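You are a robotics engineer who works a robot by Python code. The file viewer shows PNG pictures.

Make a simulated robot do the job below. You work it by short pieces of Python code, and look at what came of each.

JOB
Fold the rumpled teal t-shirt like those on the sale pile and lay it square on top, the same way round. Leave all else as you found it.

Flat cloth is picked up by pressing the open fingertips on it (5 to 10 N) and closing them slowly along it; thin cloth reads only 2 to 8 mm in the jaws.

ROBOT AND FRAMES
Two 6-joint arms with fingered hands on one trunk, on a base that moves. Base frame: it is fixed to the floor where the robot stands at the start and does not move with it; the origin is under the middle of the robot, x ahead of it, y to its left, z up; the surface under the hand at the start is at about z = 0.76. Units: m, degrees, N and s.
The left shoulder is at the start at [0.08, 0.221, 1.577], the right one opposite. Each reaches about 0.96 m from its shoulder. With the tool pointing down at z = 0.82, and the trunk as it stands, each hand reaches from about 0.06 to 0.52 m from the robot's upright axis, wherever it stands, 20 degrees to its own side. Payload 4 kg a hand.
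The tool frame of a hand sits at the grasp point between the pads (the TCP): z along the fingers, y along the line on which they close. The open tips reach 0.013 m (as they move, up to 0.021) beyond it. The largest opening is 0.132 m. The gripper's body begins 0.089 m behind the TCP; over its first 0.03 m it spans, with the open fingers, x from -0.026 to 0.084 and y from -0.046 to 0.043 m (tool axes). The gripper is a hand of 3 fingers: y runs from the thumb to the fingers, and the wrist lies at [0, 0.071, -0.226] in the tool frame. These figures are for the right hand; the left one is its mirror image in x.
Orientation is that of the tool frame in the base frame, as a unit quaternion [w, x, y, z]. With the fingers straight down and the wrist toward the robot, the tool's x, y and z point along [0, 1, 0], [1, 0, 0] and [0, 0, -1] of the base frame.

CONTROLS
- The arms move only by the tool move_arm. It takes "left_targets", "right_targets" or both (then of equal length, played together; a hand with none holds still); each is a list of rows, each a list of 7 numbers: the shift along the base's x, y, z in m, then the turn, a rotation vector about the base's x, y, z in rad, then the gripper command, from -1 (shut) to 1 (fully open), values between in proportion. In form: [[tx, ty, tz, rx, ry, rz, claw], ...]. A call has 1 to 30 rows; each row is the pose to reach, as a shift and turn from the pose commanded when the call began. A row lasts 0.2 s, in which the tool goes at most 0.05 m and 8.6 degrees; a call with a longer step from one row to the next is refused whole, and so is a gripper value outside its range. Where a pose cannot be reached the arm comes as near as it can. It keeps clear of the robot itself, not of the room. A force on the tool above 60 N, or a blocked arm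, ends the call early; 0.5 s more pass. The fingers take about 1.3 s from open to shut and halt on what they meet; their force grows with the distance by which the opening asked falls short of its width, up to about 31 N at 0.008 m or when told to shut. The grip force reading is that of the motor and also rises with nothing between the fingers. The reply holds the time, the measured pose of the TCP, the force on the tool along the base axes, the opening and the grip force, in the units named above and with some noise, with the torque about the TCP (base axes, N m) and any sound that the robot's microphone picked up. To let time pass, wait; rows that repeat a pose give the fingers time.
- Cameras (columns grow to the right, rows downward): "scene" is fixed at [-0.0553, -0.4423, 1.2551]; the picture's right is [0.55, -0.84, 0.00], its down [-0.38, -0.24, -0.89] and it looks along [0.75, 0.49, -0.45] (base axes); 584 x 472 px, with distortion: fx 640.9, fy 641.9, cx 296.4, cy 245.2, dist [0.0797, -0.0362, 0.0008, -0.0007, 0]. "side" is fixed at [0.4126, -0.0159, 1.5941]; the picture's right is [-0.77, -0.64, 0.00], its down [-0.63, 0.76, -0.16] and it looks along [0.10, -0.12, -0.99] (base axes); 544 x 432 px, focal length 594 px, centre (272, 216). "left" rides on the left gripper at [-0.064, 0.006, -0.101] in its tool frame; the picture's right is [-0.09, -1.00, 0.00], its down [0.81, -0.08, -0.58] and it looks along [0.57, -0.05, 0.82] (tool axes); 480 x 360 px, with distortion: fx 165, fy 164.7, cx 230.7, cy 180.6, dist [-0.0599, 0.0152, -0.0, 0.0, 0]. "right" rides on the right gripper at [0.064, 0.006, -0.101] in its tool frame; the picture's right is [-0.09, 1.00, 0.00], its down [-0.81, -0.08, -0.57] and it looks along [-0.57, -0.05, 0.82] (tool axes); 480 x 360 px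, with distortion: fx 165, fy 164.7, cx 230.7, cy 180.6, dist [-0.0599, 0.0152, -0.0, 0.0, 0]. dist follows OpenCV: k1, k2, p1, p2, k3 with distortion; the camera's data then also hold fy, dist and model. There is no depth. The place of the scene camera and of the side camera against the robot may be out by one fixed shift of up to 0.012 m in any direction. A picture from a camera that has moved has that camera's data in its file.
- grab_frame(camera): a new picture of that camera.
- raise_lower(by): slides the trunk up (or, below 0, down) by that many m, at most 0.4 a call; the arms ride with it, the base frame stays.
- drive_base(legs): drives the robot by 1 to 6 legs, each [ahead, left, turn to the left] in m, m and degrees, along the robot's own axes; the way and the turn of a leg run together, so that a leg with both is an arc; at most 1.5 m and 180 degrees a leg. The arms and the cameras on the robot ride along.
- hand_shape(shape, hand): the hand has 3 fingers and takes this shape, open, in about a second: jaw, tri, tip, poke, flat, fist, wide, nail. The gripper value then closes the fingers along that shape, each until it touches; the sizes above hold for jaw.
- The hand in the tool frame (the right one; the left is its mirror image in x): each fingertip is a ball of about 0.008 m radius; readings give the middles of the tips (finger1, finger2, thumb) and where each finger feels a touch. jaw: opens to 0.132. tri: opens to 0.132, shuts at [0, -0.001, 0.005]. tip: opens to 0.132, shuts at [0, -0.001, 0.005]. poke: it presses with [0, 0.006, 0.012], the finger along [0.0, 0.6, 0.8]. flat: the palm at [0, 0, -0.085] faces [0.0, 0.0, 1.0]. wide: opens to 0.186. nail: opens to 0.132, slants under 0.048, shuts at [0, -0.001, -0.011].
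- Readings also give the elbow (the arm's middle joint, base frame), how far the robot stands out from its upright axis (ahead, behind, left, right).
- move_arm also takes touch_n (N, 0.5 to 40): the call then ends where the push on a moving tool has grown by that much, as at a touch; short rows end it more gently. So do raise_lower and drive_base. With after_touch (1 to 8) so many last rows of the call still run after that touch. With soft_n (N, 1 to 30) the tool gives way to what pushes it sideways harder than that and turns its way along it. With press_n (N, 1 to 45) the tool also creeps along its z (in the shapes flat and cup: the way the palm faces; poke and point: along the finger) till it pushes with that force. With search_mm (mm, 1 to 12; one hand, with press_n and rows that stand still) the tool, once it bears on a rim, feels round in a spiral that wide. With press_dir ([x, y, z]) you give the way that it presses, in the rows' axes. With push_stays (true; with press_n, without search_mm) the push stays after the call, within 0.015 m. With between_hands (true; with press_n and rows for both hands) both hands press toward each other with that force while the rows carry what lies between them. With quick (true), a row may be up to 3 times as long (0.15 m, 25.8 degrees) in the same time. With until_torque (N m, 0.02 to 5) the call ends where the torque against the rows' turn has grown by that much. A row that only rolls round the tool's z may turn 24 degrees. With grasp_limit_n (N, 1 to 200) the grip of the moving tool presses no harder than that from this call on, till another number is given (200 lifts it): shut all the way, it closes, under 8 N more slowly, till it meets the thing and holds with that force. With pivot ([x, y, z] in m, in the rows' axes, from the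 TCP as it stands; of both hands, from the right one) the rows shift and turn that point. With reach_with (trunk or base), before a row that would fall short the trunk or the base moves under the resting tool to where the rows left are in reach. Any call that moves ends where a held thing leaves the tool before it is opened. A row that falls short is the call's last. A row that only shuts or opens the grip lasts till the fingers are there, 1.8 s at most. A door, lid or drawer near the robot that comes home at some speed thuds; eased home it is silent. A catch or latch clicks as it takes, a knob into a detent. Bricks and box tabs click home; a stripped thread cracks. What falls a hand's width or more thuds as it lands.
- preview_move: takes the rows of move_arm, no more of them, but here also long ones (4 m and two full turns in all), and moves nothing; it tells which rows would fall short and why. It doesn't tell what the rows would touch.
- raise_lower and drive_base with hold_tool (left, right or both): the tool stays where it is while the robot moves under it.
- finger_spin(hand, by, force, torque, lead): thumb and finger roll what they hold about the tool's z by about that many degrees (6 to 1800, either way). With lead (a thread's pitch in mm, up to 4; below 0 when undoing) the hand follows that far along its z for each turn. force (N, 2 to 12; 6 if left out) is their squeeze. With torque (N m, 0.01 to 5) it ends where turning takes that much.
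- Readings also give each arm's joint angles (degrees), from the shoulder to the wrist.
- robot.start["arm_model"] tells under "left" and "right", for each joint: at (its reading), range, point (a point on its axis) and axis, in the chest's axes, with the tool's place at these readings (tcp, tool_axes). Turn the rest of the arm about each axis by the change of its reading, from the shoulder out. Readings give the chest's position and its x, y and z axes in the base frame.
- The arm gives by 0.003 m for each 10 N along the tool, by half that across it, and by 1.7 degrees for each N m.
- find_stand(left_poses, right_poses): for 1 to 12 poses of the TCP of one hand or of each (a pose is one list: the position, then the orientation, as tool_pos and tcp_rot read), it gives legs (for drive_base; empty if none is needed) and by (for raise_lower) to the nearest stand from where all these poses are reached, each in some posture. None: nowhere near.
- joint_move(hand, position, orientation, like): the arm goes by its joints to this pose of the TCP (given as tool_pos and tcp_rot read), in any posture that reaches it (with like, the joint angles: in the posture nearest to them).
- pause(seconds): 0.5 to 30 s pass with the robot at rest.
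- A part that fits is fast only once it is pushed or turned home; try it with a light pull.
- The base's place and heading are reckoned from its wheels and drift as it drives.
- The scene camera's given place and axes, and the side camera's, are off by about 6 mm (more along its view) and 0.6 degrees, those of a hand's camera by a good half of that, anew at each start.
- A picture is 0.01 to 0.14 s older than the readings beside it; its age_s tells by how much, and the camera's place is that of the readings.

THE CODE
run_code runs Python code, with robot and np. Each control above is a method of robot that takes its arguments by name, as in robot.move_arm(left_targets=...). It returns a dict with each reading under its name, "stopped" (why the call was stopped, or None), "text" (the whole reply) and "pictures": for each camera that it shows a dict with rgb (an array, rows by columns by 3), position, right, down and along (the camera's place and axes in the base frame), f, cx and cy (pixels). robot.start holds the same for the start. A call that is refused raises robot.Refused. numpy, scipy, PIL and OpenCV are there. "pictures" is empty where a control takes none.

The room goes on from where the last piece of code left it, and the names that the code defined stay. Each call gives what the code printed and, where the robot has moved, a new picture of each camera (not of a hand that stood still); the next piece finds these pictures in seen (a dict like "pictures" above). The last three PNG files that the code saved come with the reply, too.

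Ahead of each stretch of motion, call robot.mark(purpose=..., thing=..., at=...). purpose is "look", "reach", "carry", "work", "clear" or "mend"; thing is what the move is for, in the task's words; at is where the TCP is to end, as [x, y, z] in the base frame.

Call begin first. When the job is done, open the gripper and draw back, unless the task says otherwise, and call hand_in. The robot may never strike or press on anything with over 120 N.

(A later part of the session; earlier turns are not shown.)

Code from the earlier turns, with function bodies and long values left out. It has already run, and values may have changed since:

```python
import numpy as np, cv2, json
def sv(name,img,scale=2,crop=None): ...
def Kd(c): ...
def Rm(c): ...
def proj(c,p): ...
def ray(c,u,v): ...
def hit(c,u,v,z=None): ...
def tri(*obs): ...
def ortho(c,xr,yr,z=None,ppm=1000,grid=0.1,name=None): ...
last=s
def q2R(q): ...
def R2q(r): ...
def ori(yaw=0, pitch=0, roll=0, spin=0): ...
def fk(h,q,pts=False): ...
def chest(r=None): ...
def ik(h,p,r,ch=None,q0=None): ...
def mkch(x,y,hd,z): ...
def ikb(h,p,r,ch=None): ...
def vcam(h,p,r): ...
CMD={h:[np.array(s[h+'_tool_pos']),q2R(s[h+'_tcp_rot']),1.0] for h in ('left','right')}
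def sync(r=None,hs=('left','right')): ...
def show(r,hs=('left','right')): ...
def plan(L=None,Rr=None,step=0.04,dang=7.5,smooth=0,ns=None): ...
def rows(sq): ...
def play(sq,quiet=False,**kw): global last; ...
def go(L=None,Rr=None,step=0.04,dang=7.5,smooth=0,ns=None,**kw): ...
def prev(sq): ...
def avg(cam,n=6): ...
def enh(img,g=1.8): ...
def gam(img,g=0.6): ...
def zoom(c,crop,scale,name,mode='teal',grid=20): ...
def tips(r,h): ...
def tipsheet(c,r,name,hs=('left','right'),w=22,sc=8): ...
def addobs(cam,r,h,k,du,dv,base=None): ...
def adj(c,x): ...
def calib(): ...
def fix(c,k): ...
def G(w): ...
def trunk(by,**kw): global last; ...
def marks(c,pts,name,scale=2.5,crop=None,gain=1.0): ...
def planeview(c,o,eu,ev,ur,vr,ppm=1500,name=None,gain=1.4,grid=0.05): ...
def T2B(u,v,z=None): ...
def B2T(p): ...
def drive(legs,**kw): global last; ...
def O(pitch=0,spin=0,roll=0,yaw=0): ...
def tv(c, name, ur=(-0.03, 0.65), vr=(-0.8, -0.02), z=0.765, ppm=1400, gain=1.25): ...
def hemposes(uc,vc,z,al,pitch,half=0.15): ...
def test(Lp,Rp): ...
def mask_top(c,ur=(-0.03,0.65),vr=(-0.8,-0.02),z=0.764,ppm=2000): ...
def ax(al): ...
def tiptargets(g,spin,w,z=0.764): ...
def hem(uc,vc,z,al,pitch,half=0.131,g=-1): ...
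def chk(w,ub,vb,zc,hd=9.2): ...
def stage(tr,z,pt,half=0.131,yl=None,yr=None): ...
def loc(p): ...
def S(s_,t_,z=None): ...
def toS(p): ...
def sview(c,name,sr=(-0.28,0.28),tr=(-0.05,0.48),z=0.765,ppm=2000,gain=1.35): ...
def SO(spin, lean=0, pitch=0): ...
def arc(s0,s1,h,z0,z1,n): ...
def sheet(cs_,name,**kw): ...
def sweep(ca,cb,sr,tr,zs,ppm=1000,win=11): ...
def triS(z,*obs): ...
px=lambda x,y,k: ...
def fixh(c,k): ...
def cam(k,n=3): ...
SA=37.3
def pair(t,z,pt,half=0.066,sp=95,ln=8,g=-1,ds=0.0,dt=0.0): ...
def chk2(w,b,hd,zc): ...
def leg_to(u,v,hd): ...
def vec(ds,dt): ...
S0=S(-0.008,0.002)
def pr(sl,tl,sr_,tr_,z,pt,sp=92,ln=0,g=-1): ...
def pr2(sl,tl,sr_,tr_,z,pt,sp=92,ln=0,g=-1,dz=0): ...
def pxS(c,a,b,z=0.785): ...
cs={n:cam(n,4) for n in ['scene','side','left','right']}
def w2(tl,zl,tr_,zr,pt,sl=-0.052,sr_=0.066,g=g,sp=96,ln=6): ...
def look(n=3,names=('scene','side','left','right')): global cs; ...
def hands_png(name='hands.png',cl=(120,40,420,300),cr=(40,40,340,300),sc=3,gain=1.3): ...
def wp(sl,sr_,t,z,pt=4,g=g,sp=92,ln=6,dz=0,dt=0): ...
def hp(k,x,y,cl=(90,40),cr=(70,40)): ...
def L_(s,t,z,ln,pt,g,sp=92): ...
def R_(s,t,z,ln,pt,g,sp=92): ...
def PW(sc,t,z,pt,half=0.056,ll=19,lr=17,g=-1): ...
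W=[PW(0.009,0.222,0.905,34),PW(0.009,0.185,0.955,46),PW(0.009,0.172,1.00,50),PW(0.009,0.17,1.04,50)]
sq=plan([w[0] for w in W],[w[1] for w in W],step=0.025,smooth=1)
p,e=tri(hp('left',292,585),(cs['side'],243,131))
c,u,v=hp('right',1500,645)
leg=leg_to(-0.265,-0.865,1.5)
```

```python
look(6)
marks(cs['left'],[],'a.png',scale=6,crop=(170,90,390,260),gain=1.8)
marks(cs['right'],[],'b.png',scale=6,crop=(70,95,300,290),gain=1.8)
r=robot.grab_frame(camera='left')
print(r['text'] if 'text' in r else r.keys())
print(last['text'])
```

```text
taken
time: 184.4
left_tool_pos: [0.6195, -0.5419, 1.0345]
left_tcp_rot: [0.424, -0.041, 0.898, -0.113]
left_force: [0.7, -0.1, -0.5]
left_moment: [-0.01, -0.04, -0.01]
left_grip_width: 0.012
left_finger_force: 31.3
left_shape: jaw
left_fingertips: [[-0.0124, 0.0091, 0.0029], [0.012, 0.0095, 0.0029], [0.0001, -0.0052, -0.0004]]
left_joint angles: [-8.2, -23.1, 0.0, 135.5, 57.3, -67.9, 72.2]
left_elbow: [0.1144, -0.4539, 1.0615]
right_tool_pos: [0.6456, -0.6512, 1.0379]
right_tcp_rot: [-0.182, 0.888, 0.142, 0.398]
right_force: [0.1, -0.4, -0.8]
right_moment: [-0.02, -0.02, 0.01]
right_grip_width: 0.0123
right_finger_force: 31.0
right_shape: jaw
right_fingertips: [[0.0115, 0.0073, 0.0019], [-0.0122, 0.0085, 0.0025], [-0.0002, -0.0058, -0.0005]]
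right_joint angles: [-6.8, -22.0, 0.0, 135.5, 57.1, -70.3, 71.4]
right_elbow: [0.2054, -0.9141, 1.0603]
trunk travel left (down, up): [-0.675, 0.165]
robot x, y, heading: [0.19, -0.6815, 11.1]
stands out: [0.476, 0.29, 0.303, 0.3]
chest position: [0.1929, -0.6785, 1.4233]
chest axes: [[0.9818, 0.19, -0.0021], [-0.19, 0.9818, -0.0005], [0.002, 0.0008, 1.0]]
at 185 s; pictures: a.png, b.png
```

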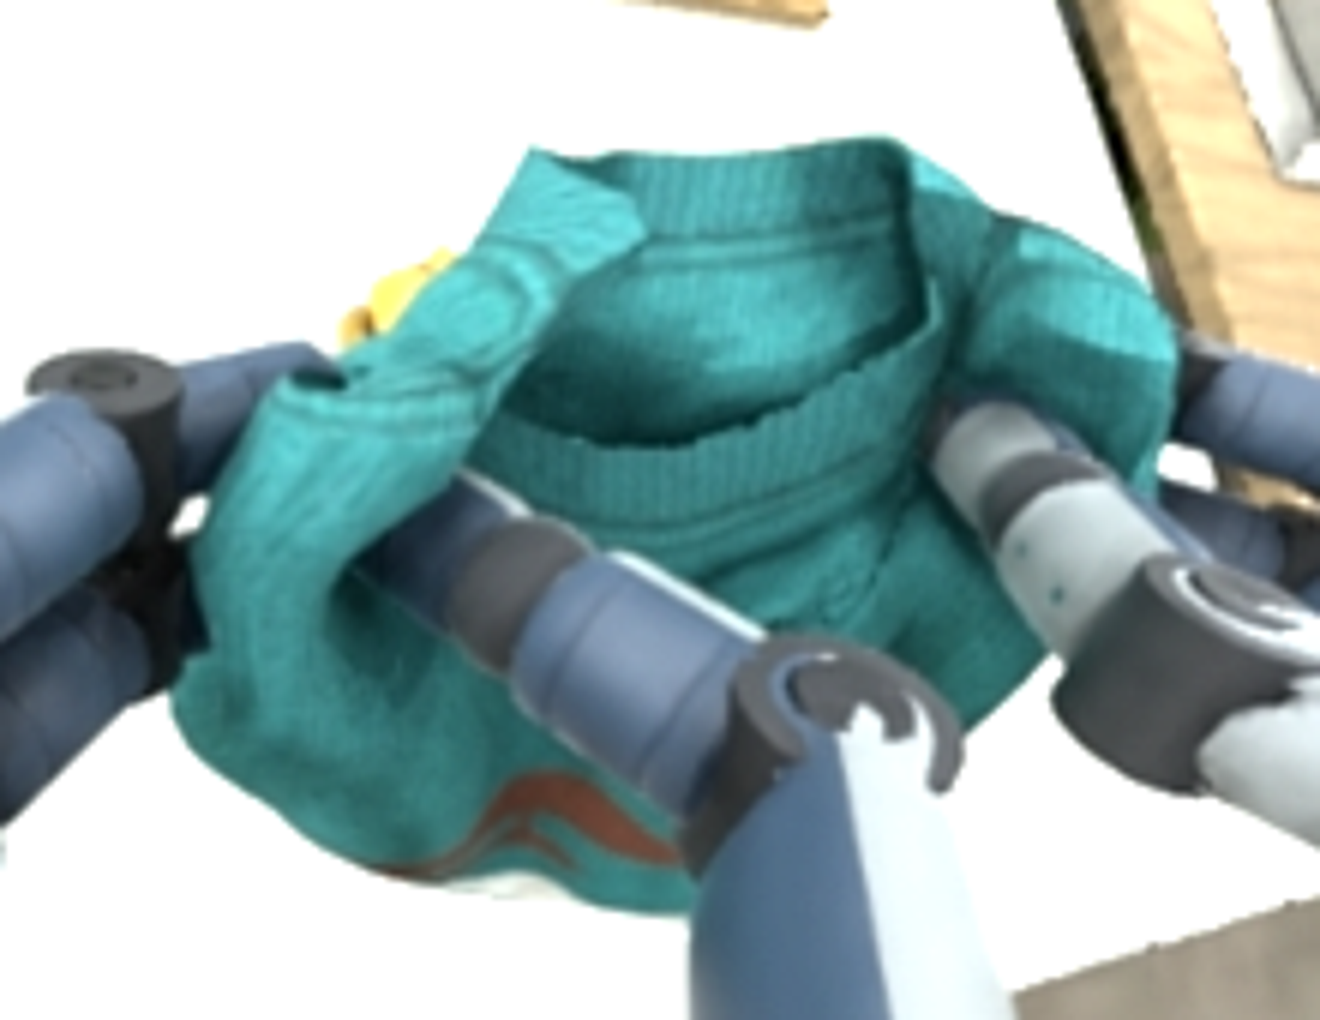

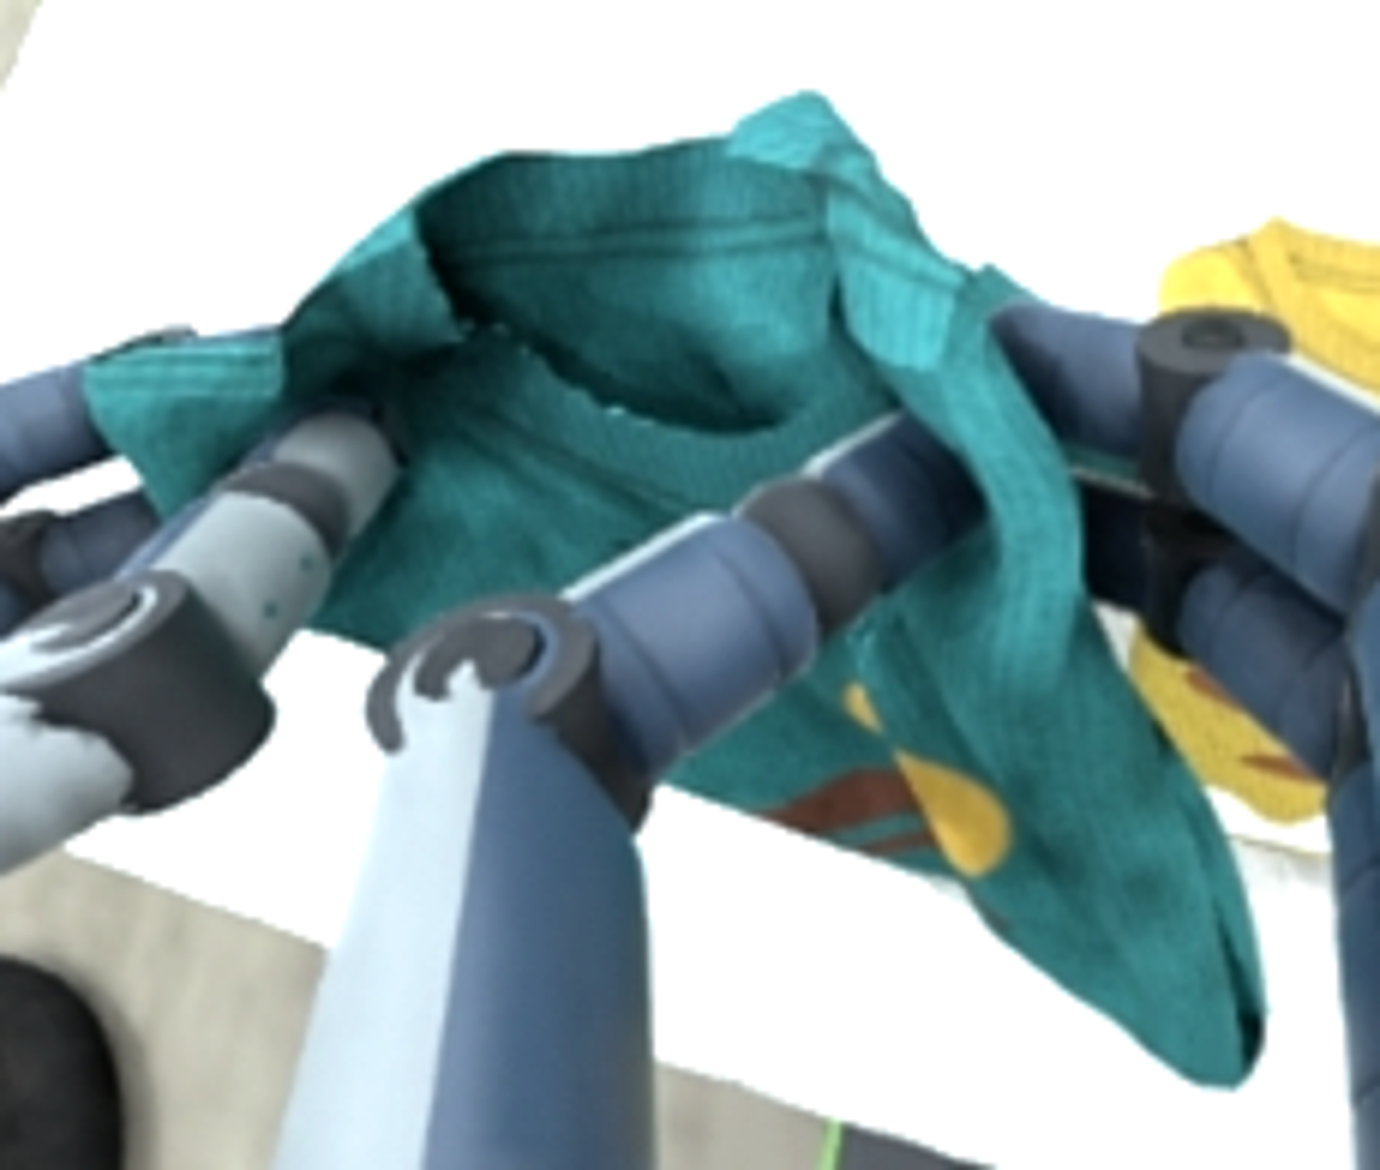

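```python
PILE2=cs['right']
S0_old,SA_old=S0.copy(),SA
S0=np.array([0.134,-0.986]); SA=0.7
es,et=ax(SA); print(es,et)
for h in ('left','right'):
    p=np.array(last[h+'_tool_pos']); print(h,toS(p).round(4),p[2], np.degrees((CMD[h][1]*(L_(0,0,0,19,50,0)[1] if h=='left' else R_(0,0,0,17,50,0)[1]).inv()).as_rotvec()).round(1))
bx=last['robot x, y, heading']; print(toS(np.array([bx[0],bx[1],0])))
sview(PILE2,'a.png',sr=(-0.15,0.15),tr=(-0.04,0.27),z=0.81,ppm=3000,gain=1.0)
```

```text
[0.99992537 0.012217  ] [ 0.012217   -0.99992537]
left [ 0.0485 -0.1851] 1.0345 [-0.1  0.6  1.4]
right [ 0.0539 -0.0728] 1.0379 [-0.3  0.   1.4]
[-0.3994294  -0.12763145]
at 185 s; pictures: a.png
```

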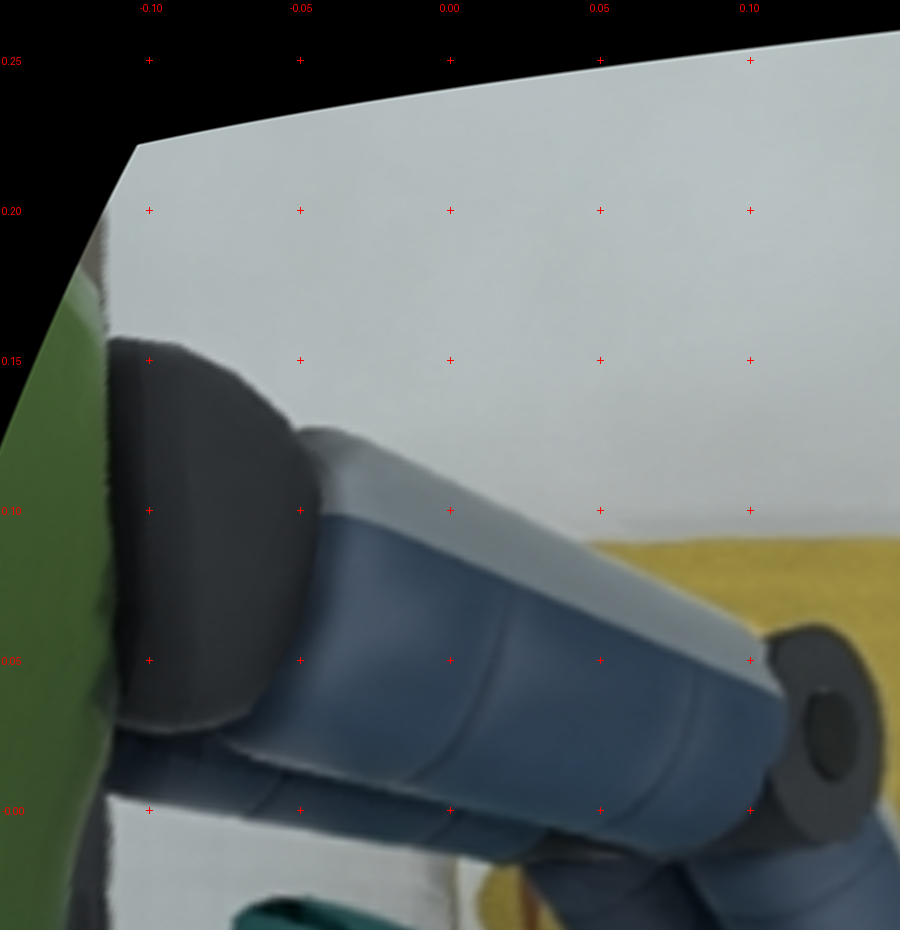

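```python
et,es=ax(SA); print(es,et)
for h in ('left','right'):
    p=np.array(last[h+'_tool_pos']); print(h,toS(p).round(4),p[2])
bx=last['robot x, y, heading']; print(toS(np.array([bx[0],bx[1],0])))
sview(PILE2,'a.png',sr=(-0.15,0.15),tr=(-0.04,0.27),z=0.81,ppm=3000,gain=1.0)
SC=-0.265
W=[PW(-0.22,0.05,1.03,50),PW(SC,0.045,1.00,50),PW(SC,0.05,0.94,47),PW(SC,0.11,0.89,36),PW(SC,0.155,0.84,18),PW(SC,0.175,0.80,4)]
sq=plan([w[0] for w in W],[w[1] for w in W],step=0.03,smooth=1); prev(sq)
```

```text
[ 0.012217   -0.99992537] [0.99992537 0.012217  ]
left [-0.1851  0.0485] 1.0345
right [-0.0728  0.0539] 1.0379
[-0.12763145 -0.3994294 ]
17 rows; every row is in reach
left fingertips at the last pose, as now bent (base frame): [[0.728, -0.376, 0.795], [0.704, -0.382, 0.793], [0.718, -0.391, 0.802]]
right fingertips at the last pose, as now bent (base frame): [[0.75, -0.499, 0.799], [0.727, -0.504, 0.796], [0.736, -0.49, 0.805]]
at 185 s; pictures: scene, side, a.png
```

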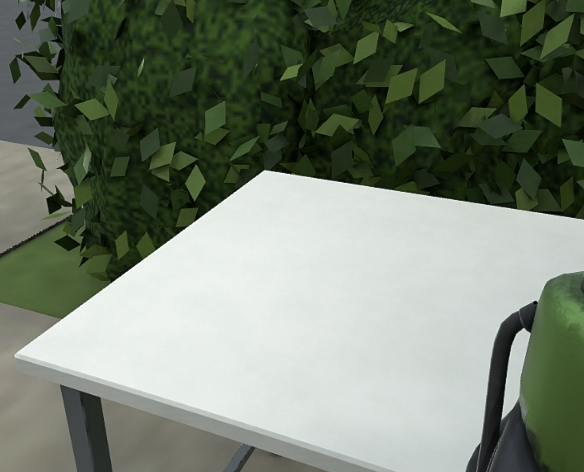

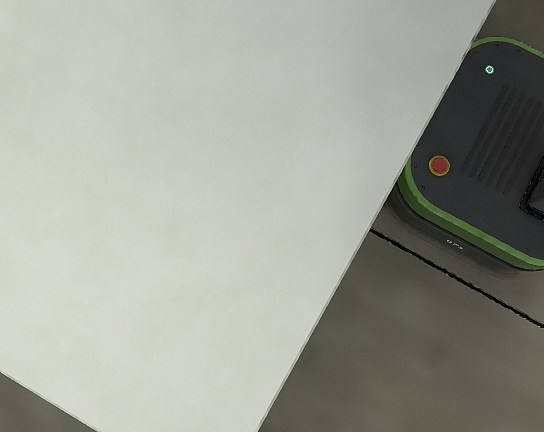

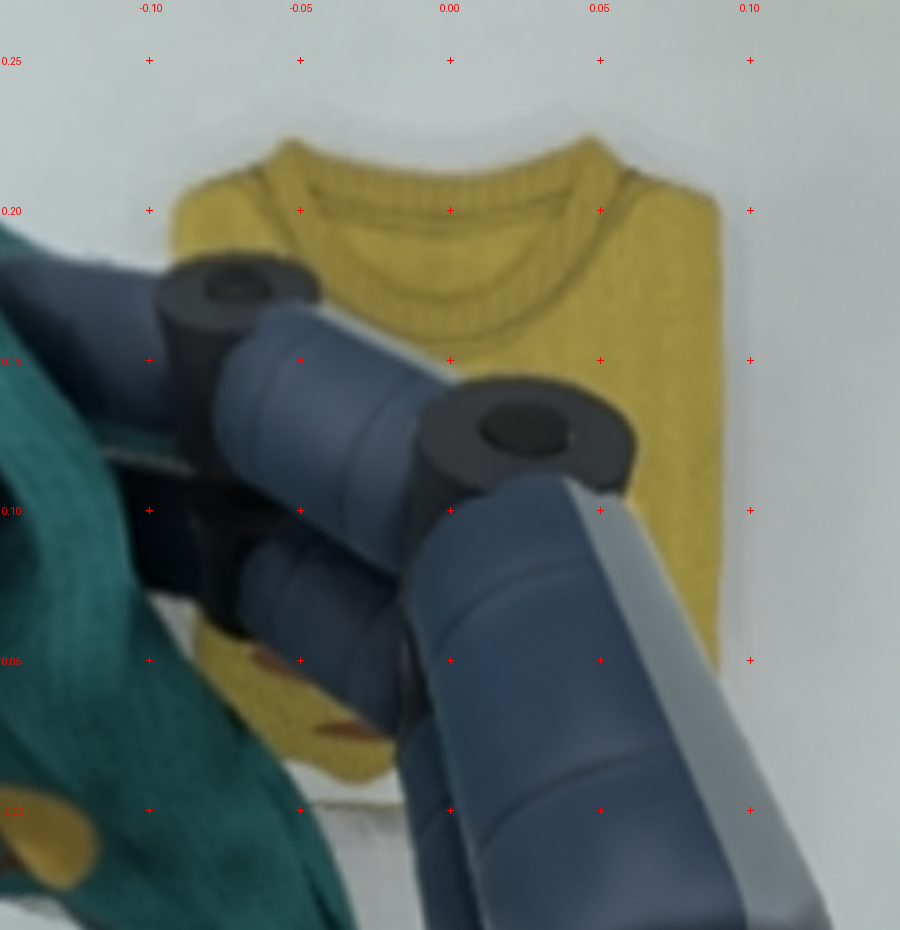

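```python
for sc in (-0.27,-0.35,-0.45,-0.55):
    P=[S(sc,0.05,1.03),S(sc,0.05,0.85),S(sc,0.1,0.77),S(sc,-0.1,0.77)]
    print(sc,'side',np.round(proj(cs['side'],P)).tolist(),'scene',np.round(proj(cs['scene'],P)).tolist())
for SC in (-0.35,-0.42):
    W=[PW(SC,0.045,1.03,50),PW(SC,0.05,0.94,47),PW(SC,0.11,0.89,36),PW(SC,0.155,0.84,18),PW(SC,0.175,0.80,4)]
    sq=plan([w[0] for w in W],[w[1] for w in W],step=0.04,smooth=1); prev(sq)
```

```text
-0.27 side [[393.0, -132.0], [365.0, -36.0], [327.0, -21.0], [445.0, 40.0]] scene [[731.0, 191.0], [676.0, 355.0], [654.0, 388.0], [669.0, 526.0]]
-0.35 side [[358.0, -73.0], [338.0, 11.0], [302.0, 23.0], [421.0, 85.0]] scene [[629.0, 179.0], [589.0, 337.0], [576.0, 370.0], [570.0, 495.0]]
-0.45 side [[313.0, 3.0], [302.0, 72.0], [269.0, 78.0], [390.0, 142.0]] scene [[516.0, 165.0], [491.0, 316.0], [489.0, 349.0], [460.0, 462.0]]
-0.55 side [[266.0, 83.0], [266.0, 135.0], [236.0, 135.0], [358.0, 201.0]] scene [[417.0, 153.0], [404.0, 297.0], [410.0, 331.0], [363.0, 433.0]]
16 rows; every row is in reach
left fingertips at the last pose, as now bent (base frame): [[0.712, -0.293, 0.795], [0.689, -0.298, 0.793], [0.702, -0.307, 0.802]]
right fingertips at the last pose, as now bent (base frame): [[0.735, -0.416, 0.799], [0.711, -0.42, 0.796], [0.721, -0.406, 0.805]]
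18 rows; left hand would fall short: row 8, 9, 10 (row 8: joint 5 at its end (1 is at the shoulder); short by 0.031 m and 1.0 degrees; another posture of the arm reaches the last pose; with reach_with the robot looks for a place from which the rows are in reach)
left fingertips at the last pose, as now bent (base frame): [[0.699, -0.224, 0.795], [0.676, -0.229, 0.793], [0.689, -0.238, 0.802]]
right fingertips at the last pose, as now bent (base frame): [[0.722, -0.347, 0.799], [0.698, -0.351, 0.796], [0.708, -0.338, 0.805]]
at 185 s; pictures: scene, side
```

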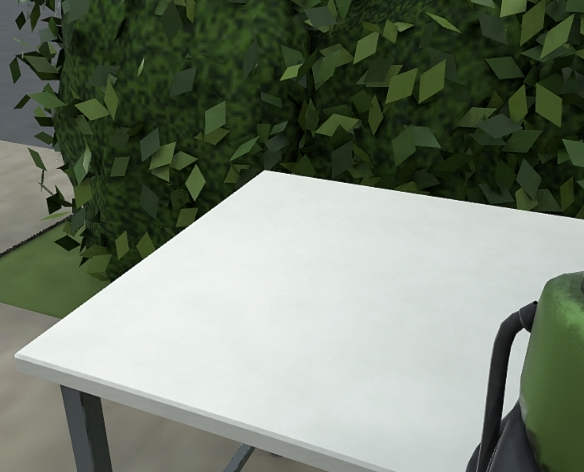

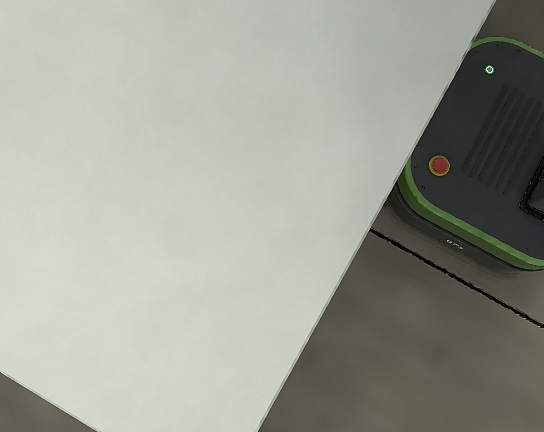

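```python
SC=-0.35
robot.mark(purpose="mend",thing="folded teal t-shirt",at=list(S(SC+0.056,0.08,1.03)))
W=[PW(-0.17,0.055,1.038,50),PW(-0.31,0.075,1.035,44),PW(SC,0.08,1.03,42)]
sq=plan([w[0] for w in W],[w[1] for w in W],step=[0.02,0.035,0.02],smooth=1); prev(sq)
r=play(sq)
look(4); hands_png(cl=(90,40,390,300),cr=(70,40,370,300))
marks(cs['side'],[],'a.png',scale=4,crop=(220,0,500,200),gain=1.5)
marks(cs['scene'],[],'b.png',scale=3,crop=(380,80,584,420),gain=1.4)
```

```text
11 rows; every row is in reach
left fingertips at the last pose, as now bent (base frame): [[0.619, -0.31, 1.033], [0.602, -0.315, 1.017], [0.607, -0.325, 1.032]]
right fingertips at the last pose, as now bent (base frame): [[0.641, -0.434, 1.037], [0.624, -0.437, 1.02], [0.626, -0.424, 1.034]]
t 188.7 stopped: None
  left [0.6086, -0.3222, 1.0305] F [-0.6, -0.8, -0.7] w 0.0115 gf 30.8 q [35.5, -4.4, 0.0, 121.9, 75.6, -110.7, 67.1]
  right [0.6295, -0.43, 1.0308] F [-0.3, -1.2, -0.2] w 0.0122 gf 30.4 q [-43.3, 0.7, 0.0, 117.3, 24.9, -54.8, 110.3]
   ["left joints allow a turn about the tool's z of: [0.0, -110.0]", "right joints allow a turn about the tool's z of: [40.0, -90.0]"]
at 190 s; pictures: scene, right, left, side, hands.png, a.png, b.png
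```

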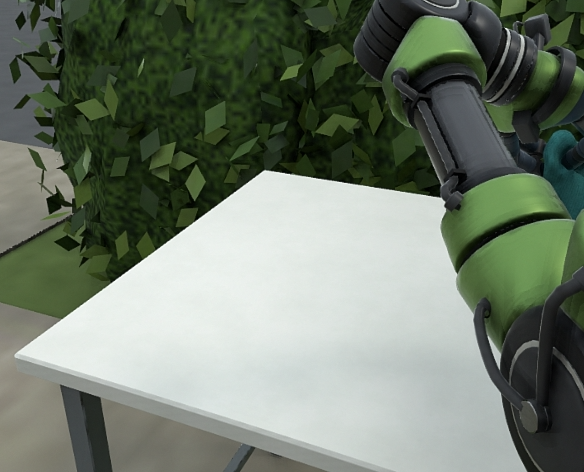

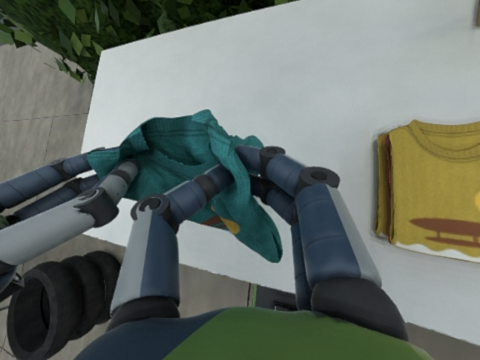

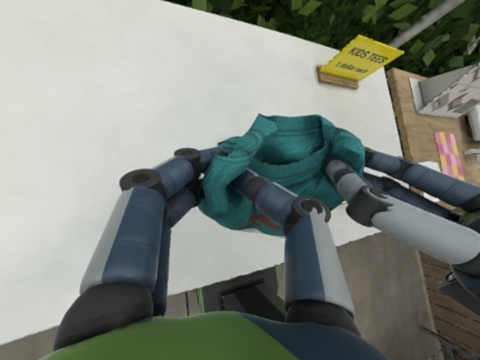

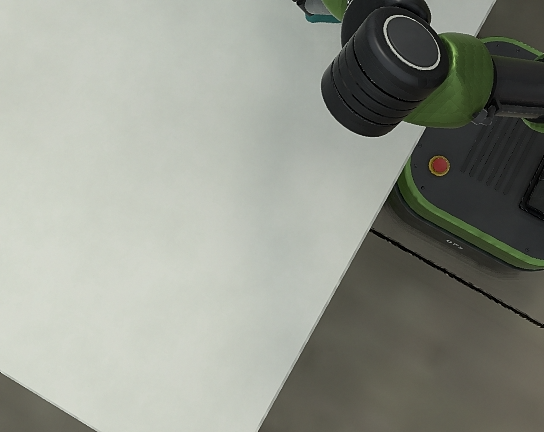

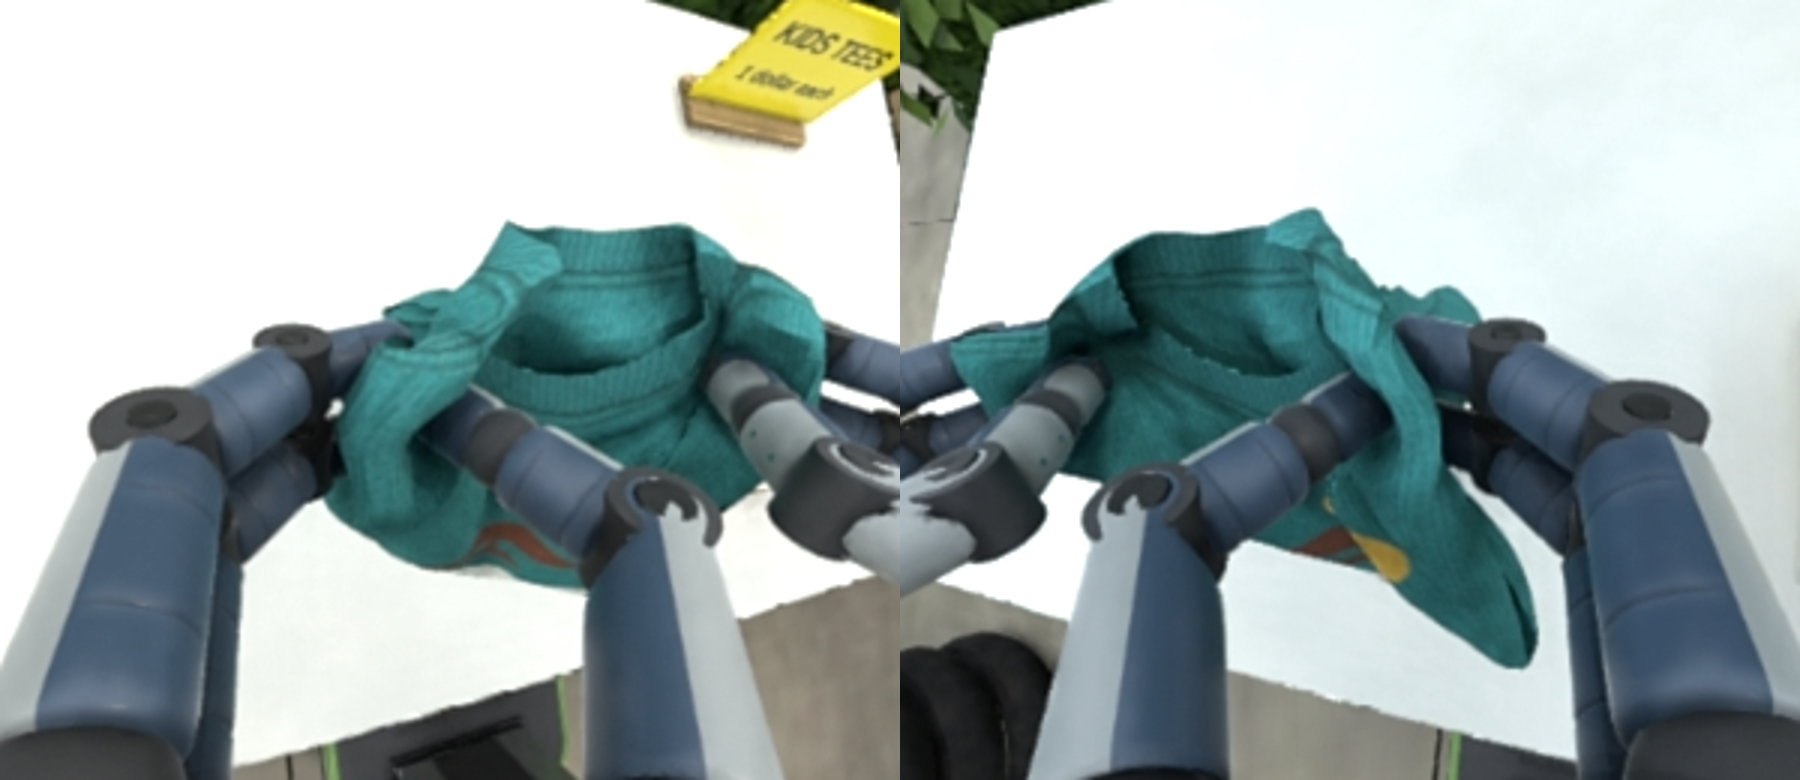

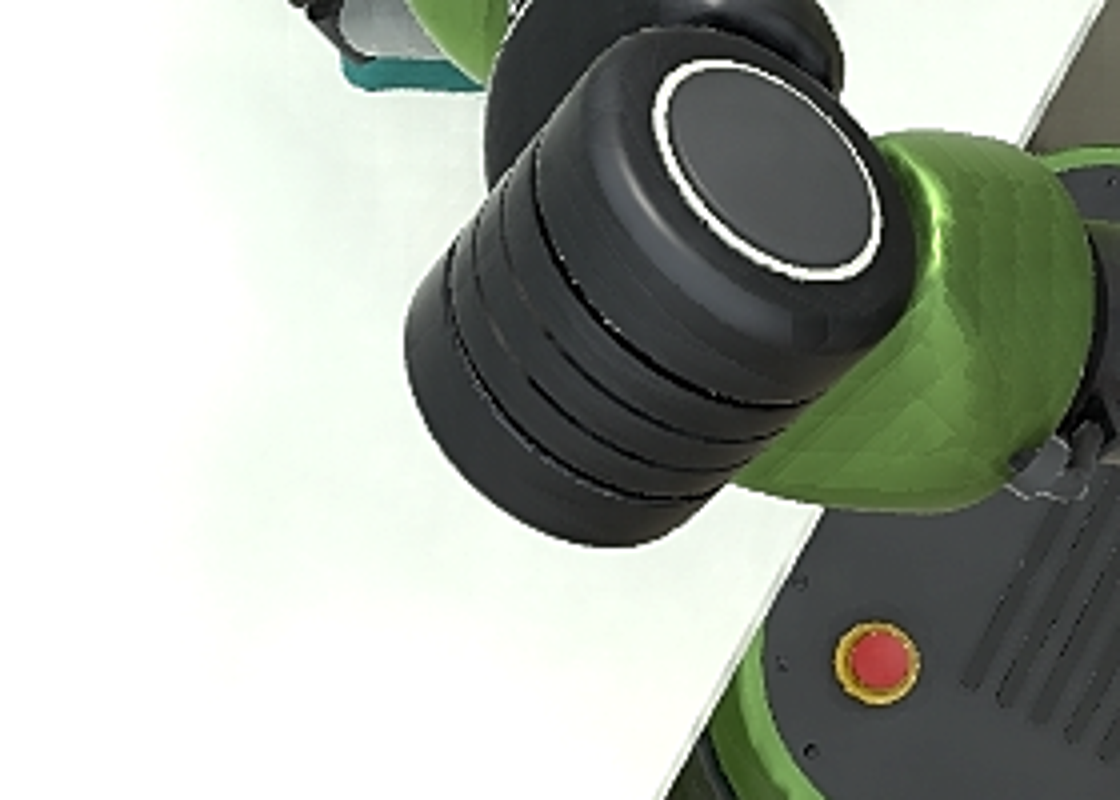

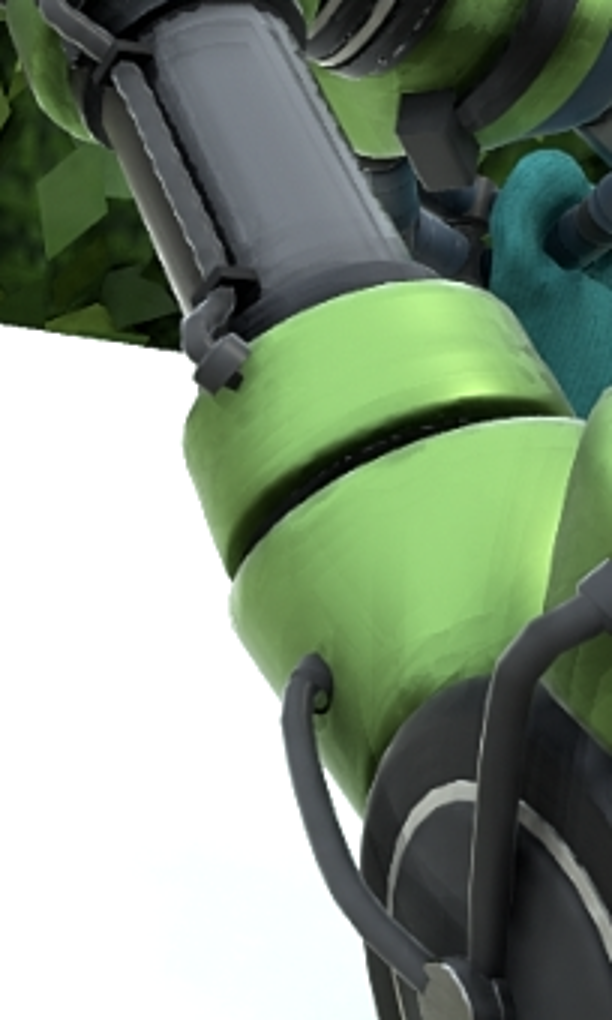

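```python
look(8)
marks(cs['left'],[],'a.png',scale=9,crop=(185,105,305,215),gain=1.7)
marks(cs['right'],[],'b.png',scale=9,crop=(185,105,305,215),gain=1.7)
for nm,o in (('L',hp('left',386,311)),('L2',hp('left',440,290)),('R',hp('right',1450,288)),('R2',hp('right',1390,287)),('side',(cs['side'],307,21)),('Rlow',hp('right',1520,665))):
    print(nm,[(z,toS(hit(o[0],o[1],o[2],z)).round(3).tolist()) for z in (0.78,0.82,0.86,0.9,0.95)])
```

```text
L [(0.78, [-0.331, 0.187]), (0.82, [-0.343, 0.174]), (0.86, [-0.355, 0.16]), (0.9, [-0.367, 0.147]), (0.95, [-0.382, 0.13])]
L2 [(0.78, [-0.283, 0.204]), (0.82, [-0.3, 0.189]), (0.86, [-0.318, 0.174]), (0.9, [-0.335, 0.158]), (0.95, [-0.357, 0.139])]
R [(0.78, [-0.337, 0.206]), (0.82, [-0.328, 0.19]), (0.86, [-0.32, 0.175]), (0.9, [-0.311, 0.159]), (0.95, [-0.301, 0.14])]
R2 [(0.78, [-0.386, 0.208]), (0.82, [-0.372, 0.192]), (0.86, [-0.358, 0.176]), (0.9, [-0.345, 0.16]), (0.95, [-0.327, 0.141])]
side [(0.78, [-0.349, 0.093]), (0.82, [-0.368, 0.085]), (0.86, [-0.388, 0.078]), (0.9, [-0.407, 0.07]), (0.95, [-0.432, 0.061])]
Rlow [(0.78, [-0.263, -0.065]), (0.82, [-0.263, -0.051]), (0.86, [-0.262, -0.037]), (0.9, [-0.262, -0.023]), (0.95, [-0.261, -0.006])]
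at 190 s; pictures: a.png, b.png
```

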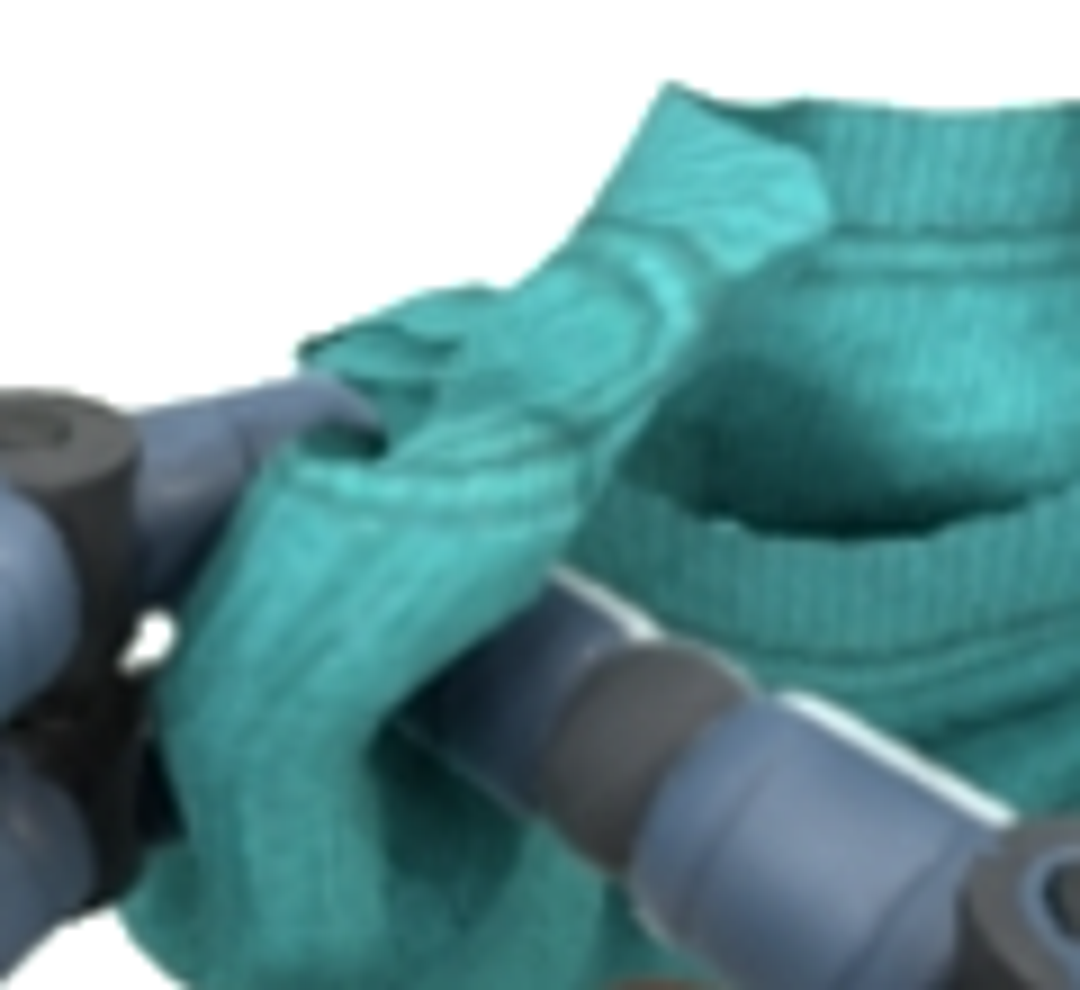

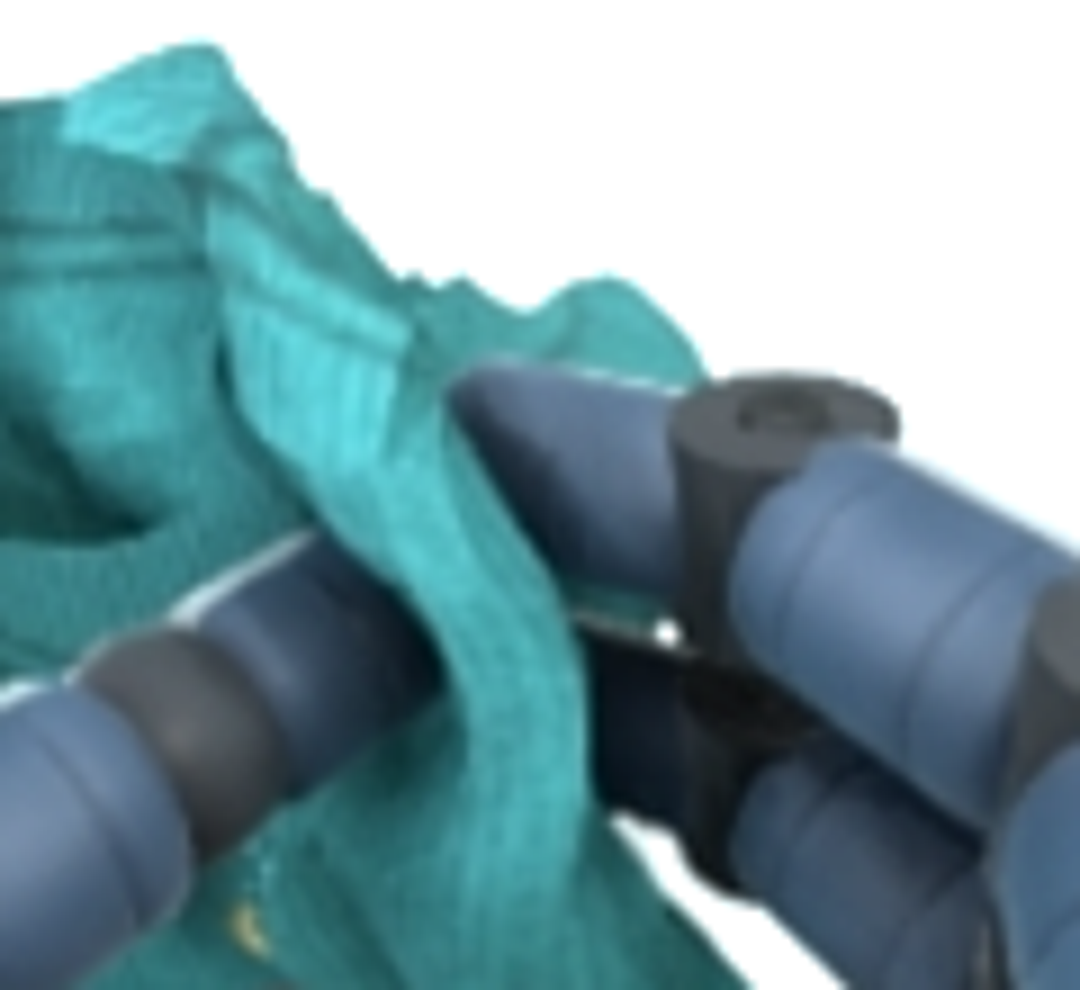

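```python
W=[PW(SC,0.085,0.99,44),PW(SC+0.008,0.075,0.94,44)]
sq=plan([w[0] for w in W],[w[1] for w in W],step=0.018); prev(sq)
r=play(sq)
look(4); hands_png(cl=(90,40,390,300),cr=(70,40,370,300))
marks(cs['side'],[],'a.png',scale=4,crop=(220,0,500,200),gain=1.5)
```

```text
6 rows; every row is in reach
left fingertips at the last pose, as now bent (base frame): [[0.616, -0.319, 0.944], [0.599, -0.323, 0.927], [0.604, -0.334, 0.942]]
right fingertips at the last pose, as now bent (base frame): [[0.637, -0.442, 0.947], [0.621, -0.445, 0.93], [0.622, -0.433, 0.944]]
t 191.6 stopped: None
  left [0.6035, -0.3287, 0.9385] F [0.3, -0.4, 0.4] w 0.0115 gf 31.1 q [35.6, -9.6, 0.0, 110.7, 71.2, -105.3, 49.0]
  right [0.6242, -0.4383, 0.9416] F [0.1, 0.3, -0.3] w 0.0122 gf 30.5 q [-43.8, -4.7, 0.0, 106.8, 30.8, -39.7, 99.4]
   ["left joints allow a turn about the tool's z of: [20.0, -80.0]", "right joints allow a turn about the tool's z of: [20.0, -310.0]"]
at 192 s; pictures: scene, right, left, side, hands.png, a.png
```

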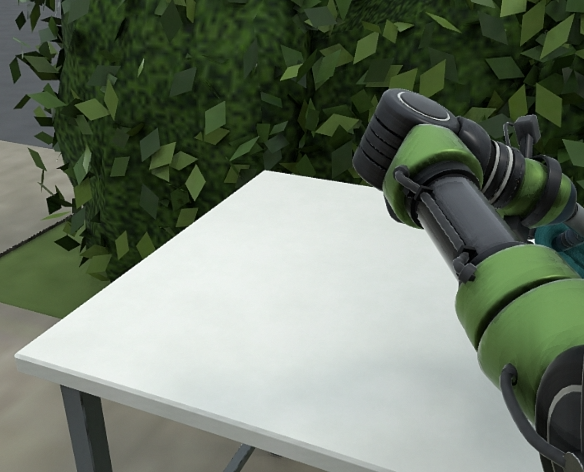

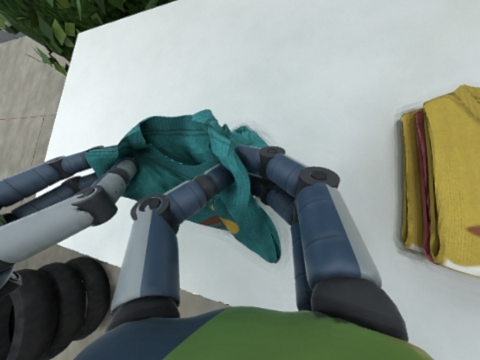

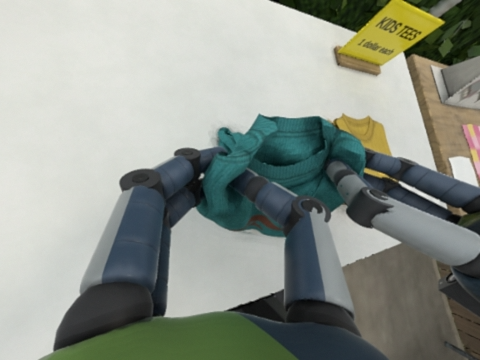

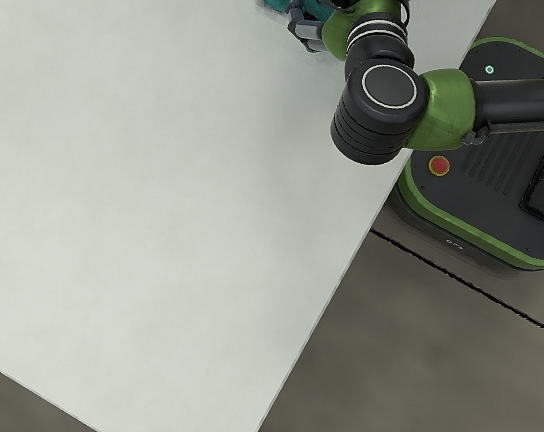

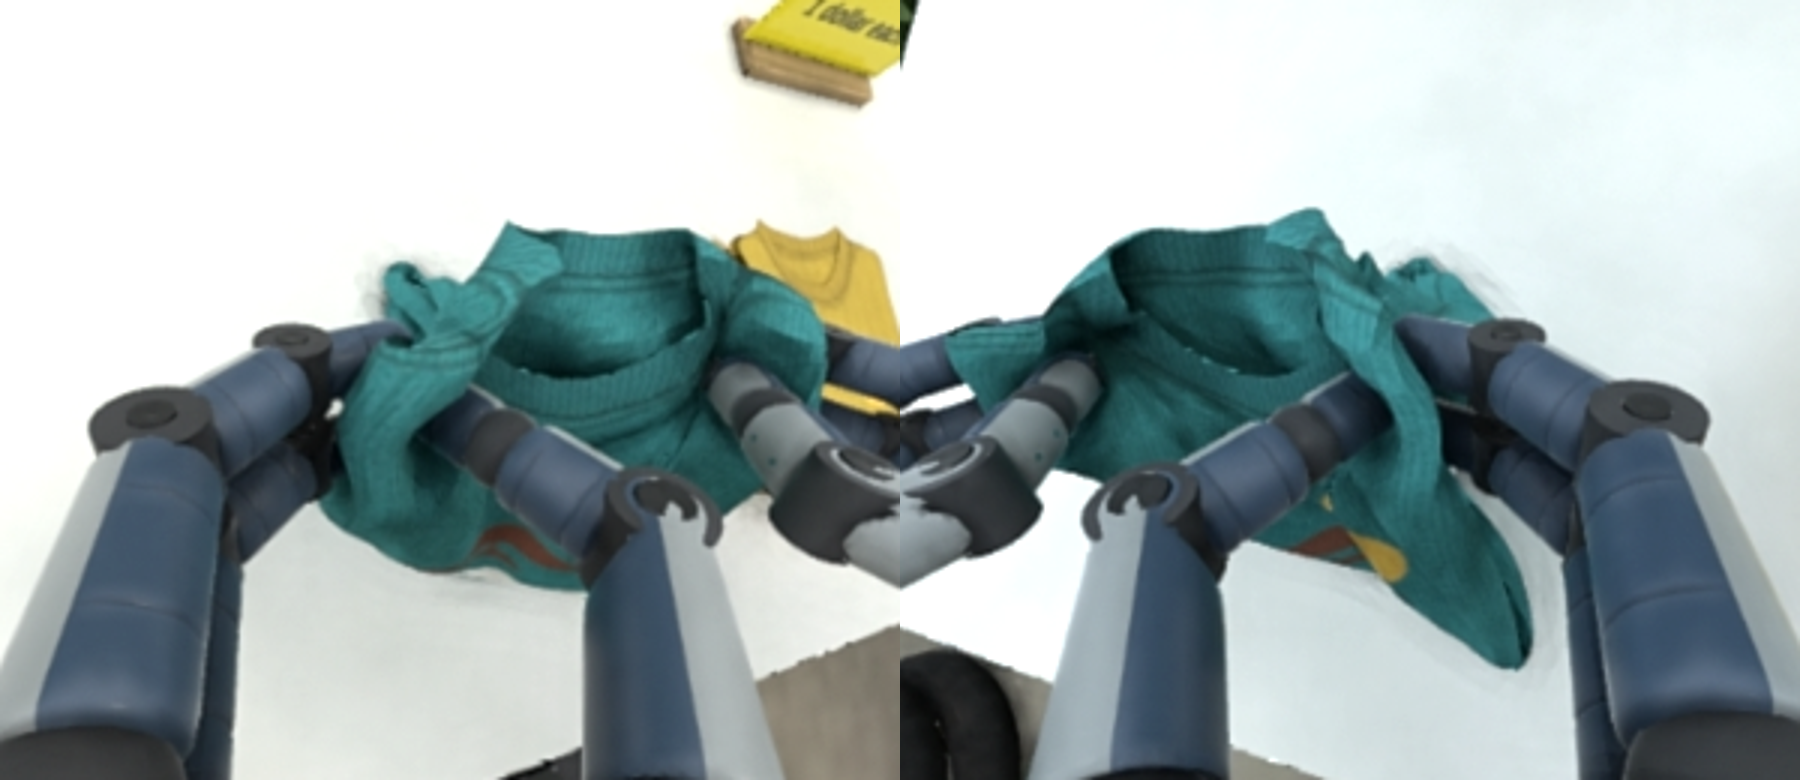

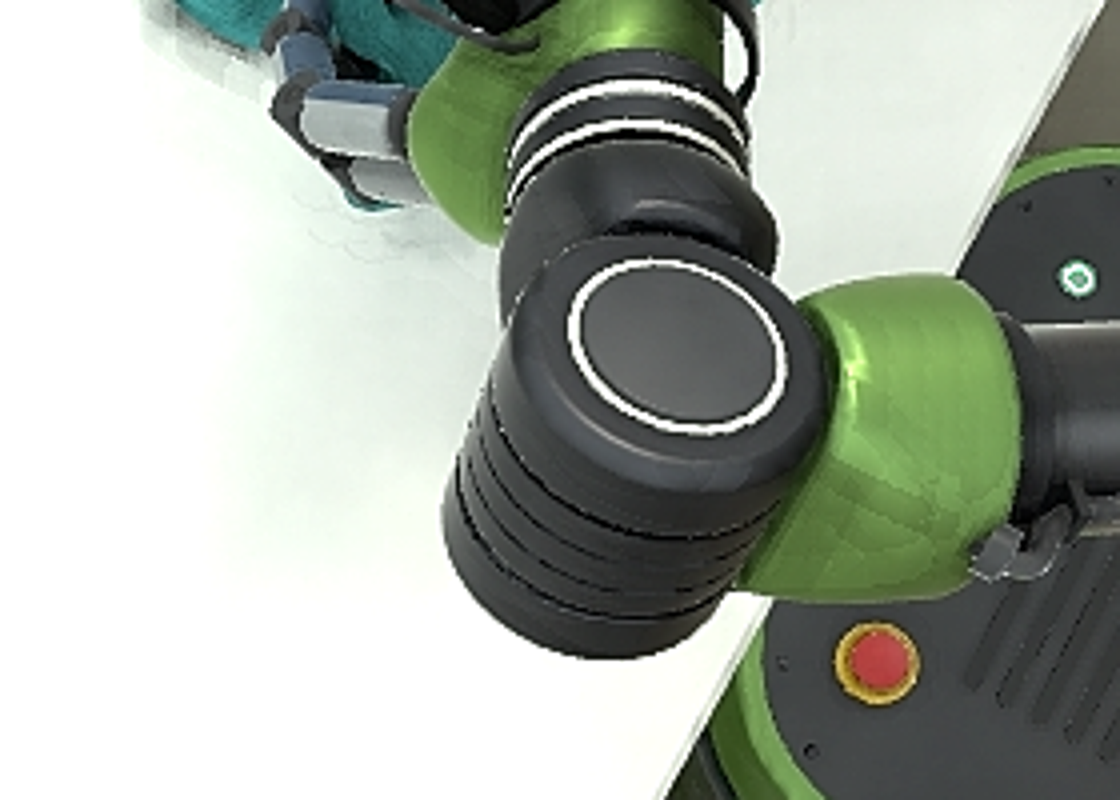

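```python
for nm,o in (('L',hp('left',395,265)),('R',hp('right',1420,260)),('R2',hp('right',1495,320)),('side',(cs['side'],309,52)),('side2',(cs['side'],268,6)),('Rlow',hp('right',1515,667))):
    print(nm,[(z,toS(hit(o[0],o[1],o[2],z)).round(3).tolist()) for z in (0.765,0.78,0.80,0.82)])
marks(cs['left'],[],'a.png',scale=9,crop=(185,105,305,215),gain=1.7)
marks(cs['right'],[],'b.png',scale=9,crop=(185,105,305,215),gain=1.7)
```

```text
L [(0.765, [-0.336, 0.194]), (0.78, [-0.341, 0.187]), (0.8, [-0.348, 0.177]), (0.82, [-0.354, 0.168])]
R [(0.765, [-0.334, 0.199]), (0.78, [-0.33, 0.191]), (0.8, [-0.324, 0.181]), (0.82, [-0.319, 0.171])]
R2 [(0.765, [-0.284, 0.158]), (0.78, [-0.282, 0.153]), (0.8, [-0.28, 0.146]), (0.82, [-0.277, 0.139])]
side [(0.765, [-0.384, 0.069]), (0.78, [-0.39, 0.067]), (0.8, [-0.399, 0.064]), (0.82, [-0.408, 0.061])]
side2 [(0.765, [-0.349, 0.158]), (0.78, [-0.357, 0.155]), (0.8, [-0.366, 0.149]), (0.82, [-0.376, 0.144])]
Rlow [(0.765, [-0.256, -0.039]), (0.78, [-0.256, -0.034]), (0.8, [-0.256, -0.027]), (0.82, [-0.255, -0.021])]
at 192 s; pictures: a.png, b.png
```

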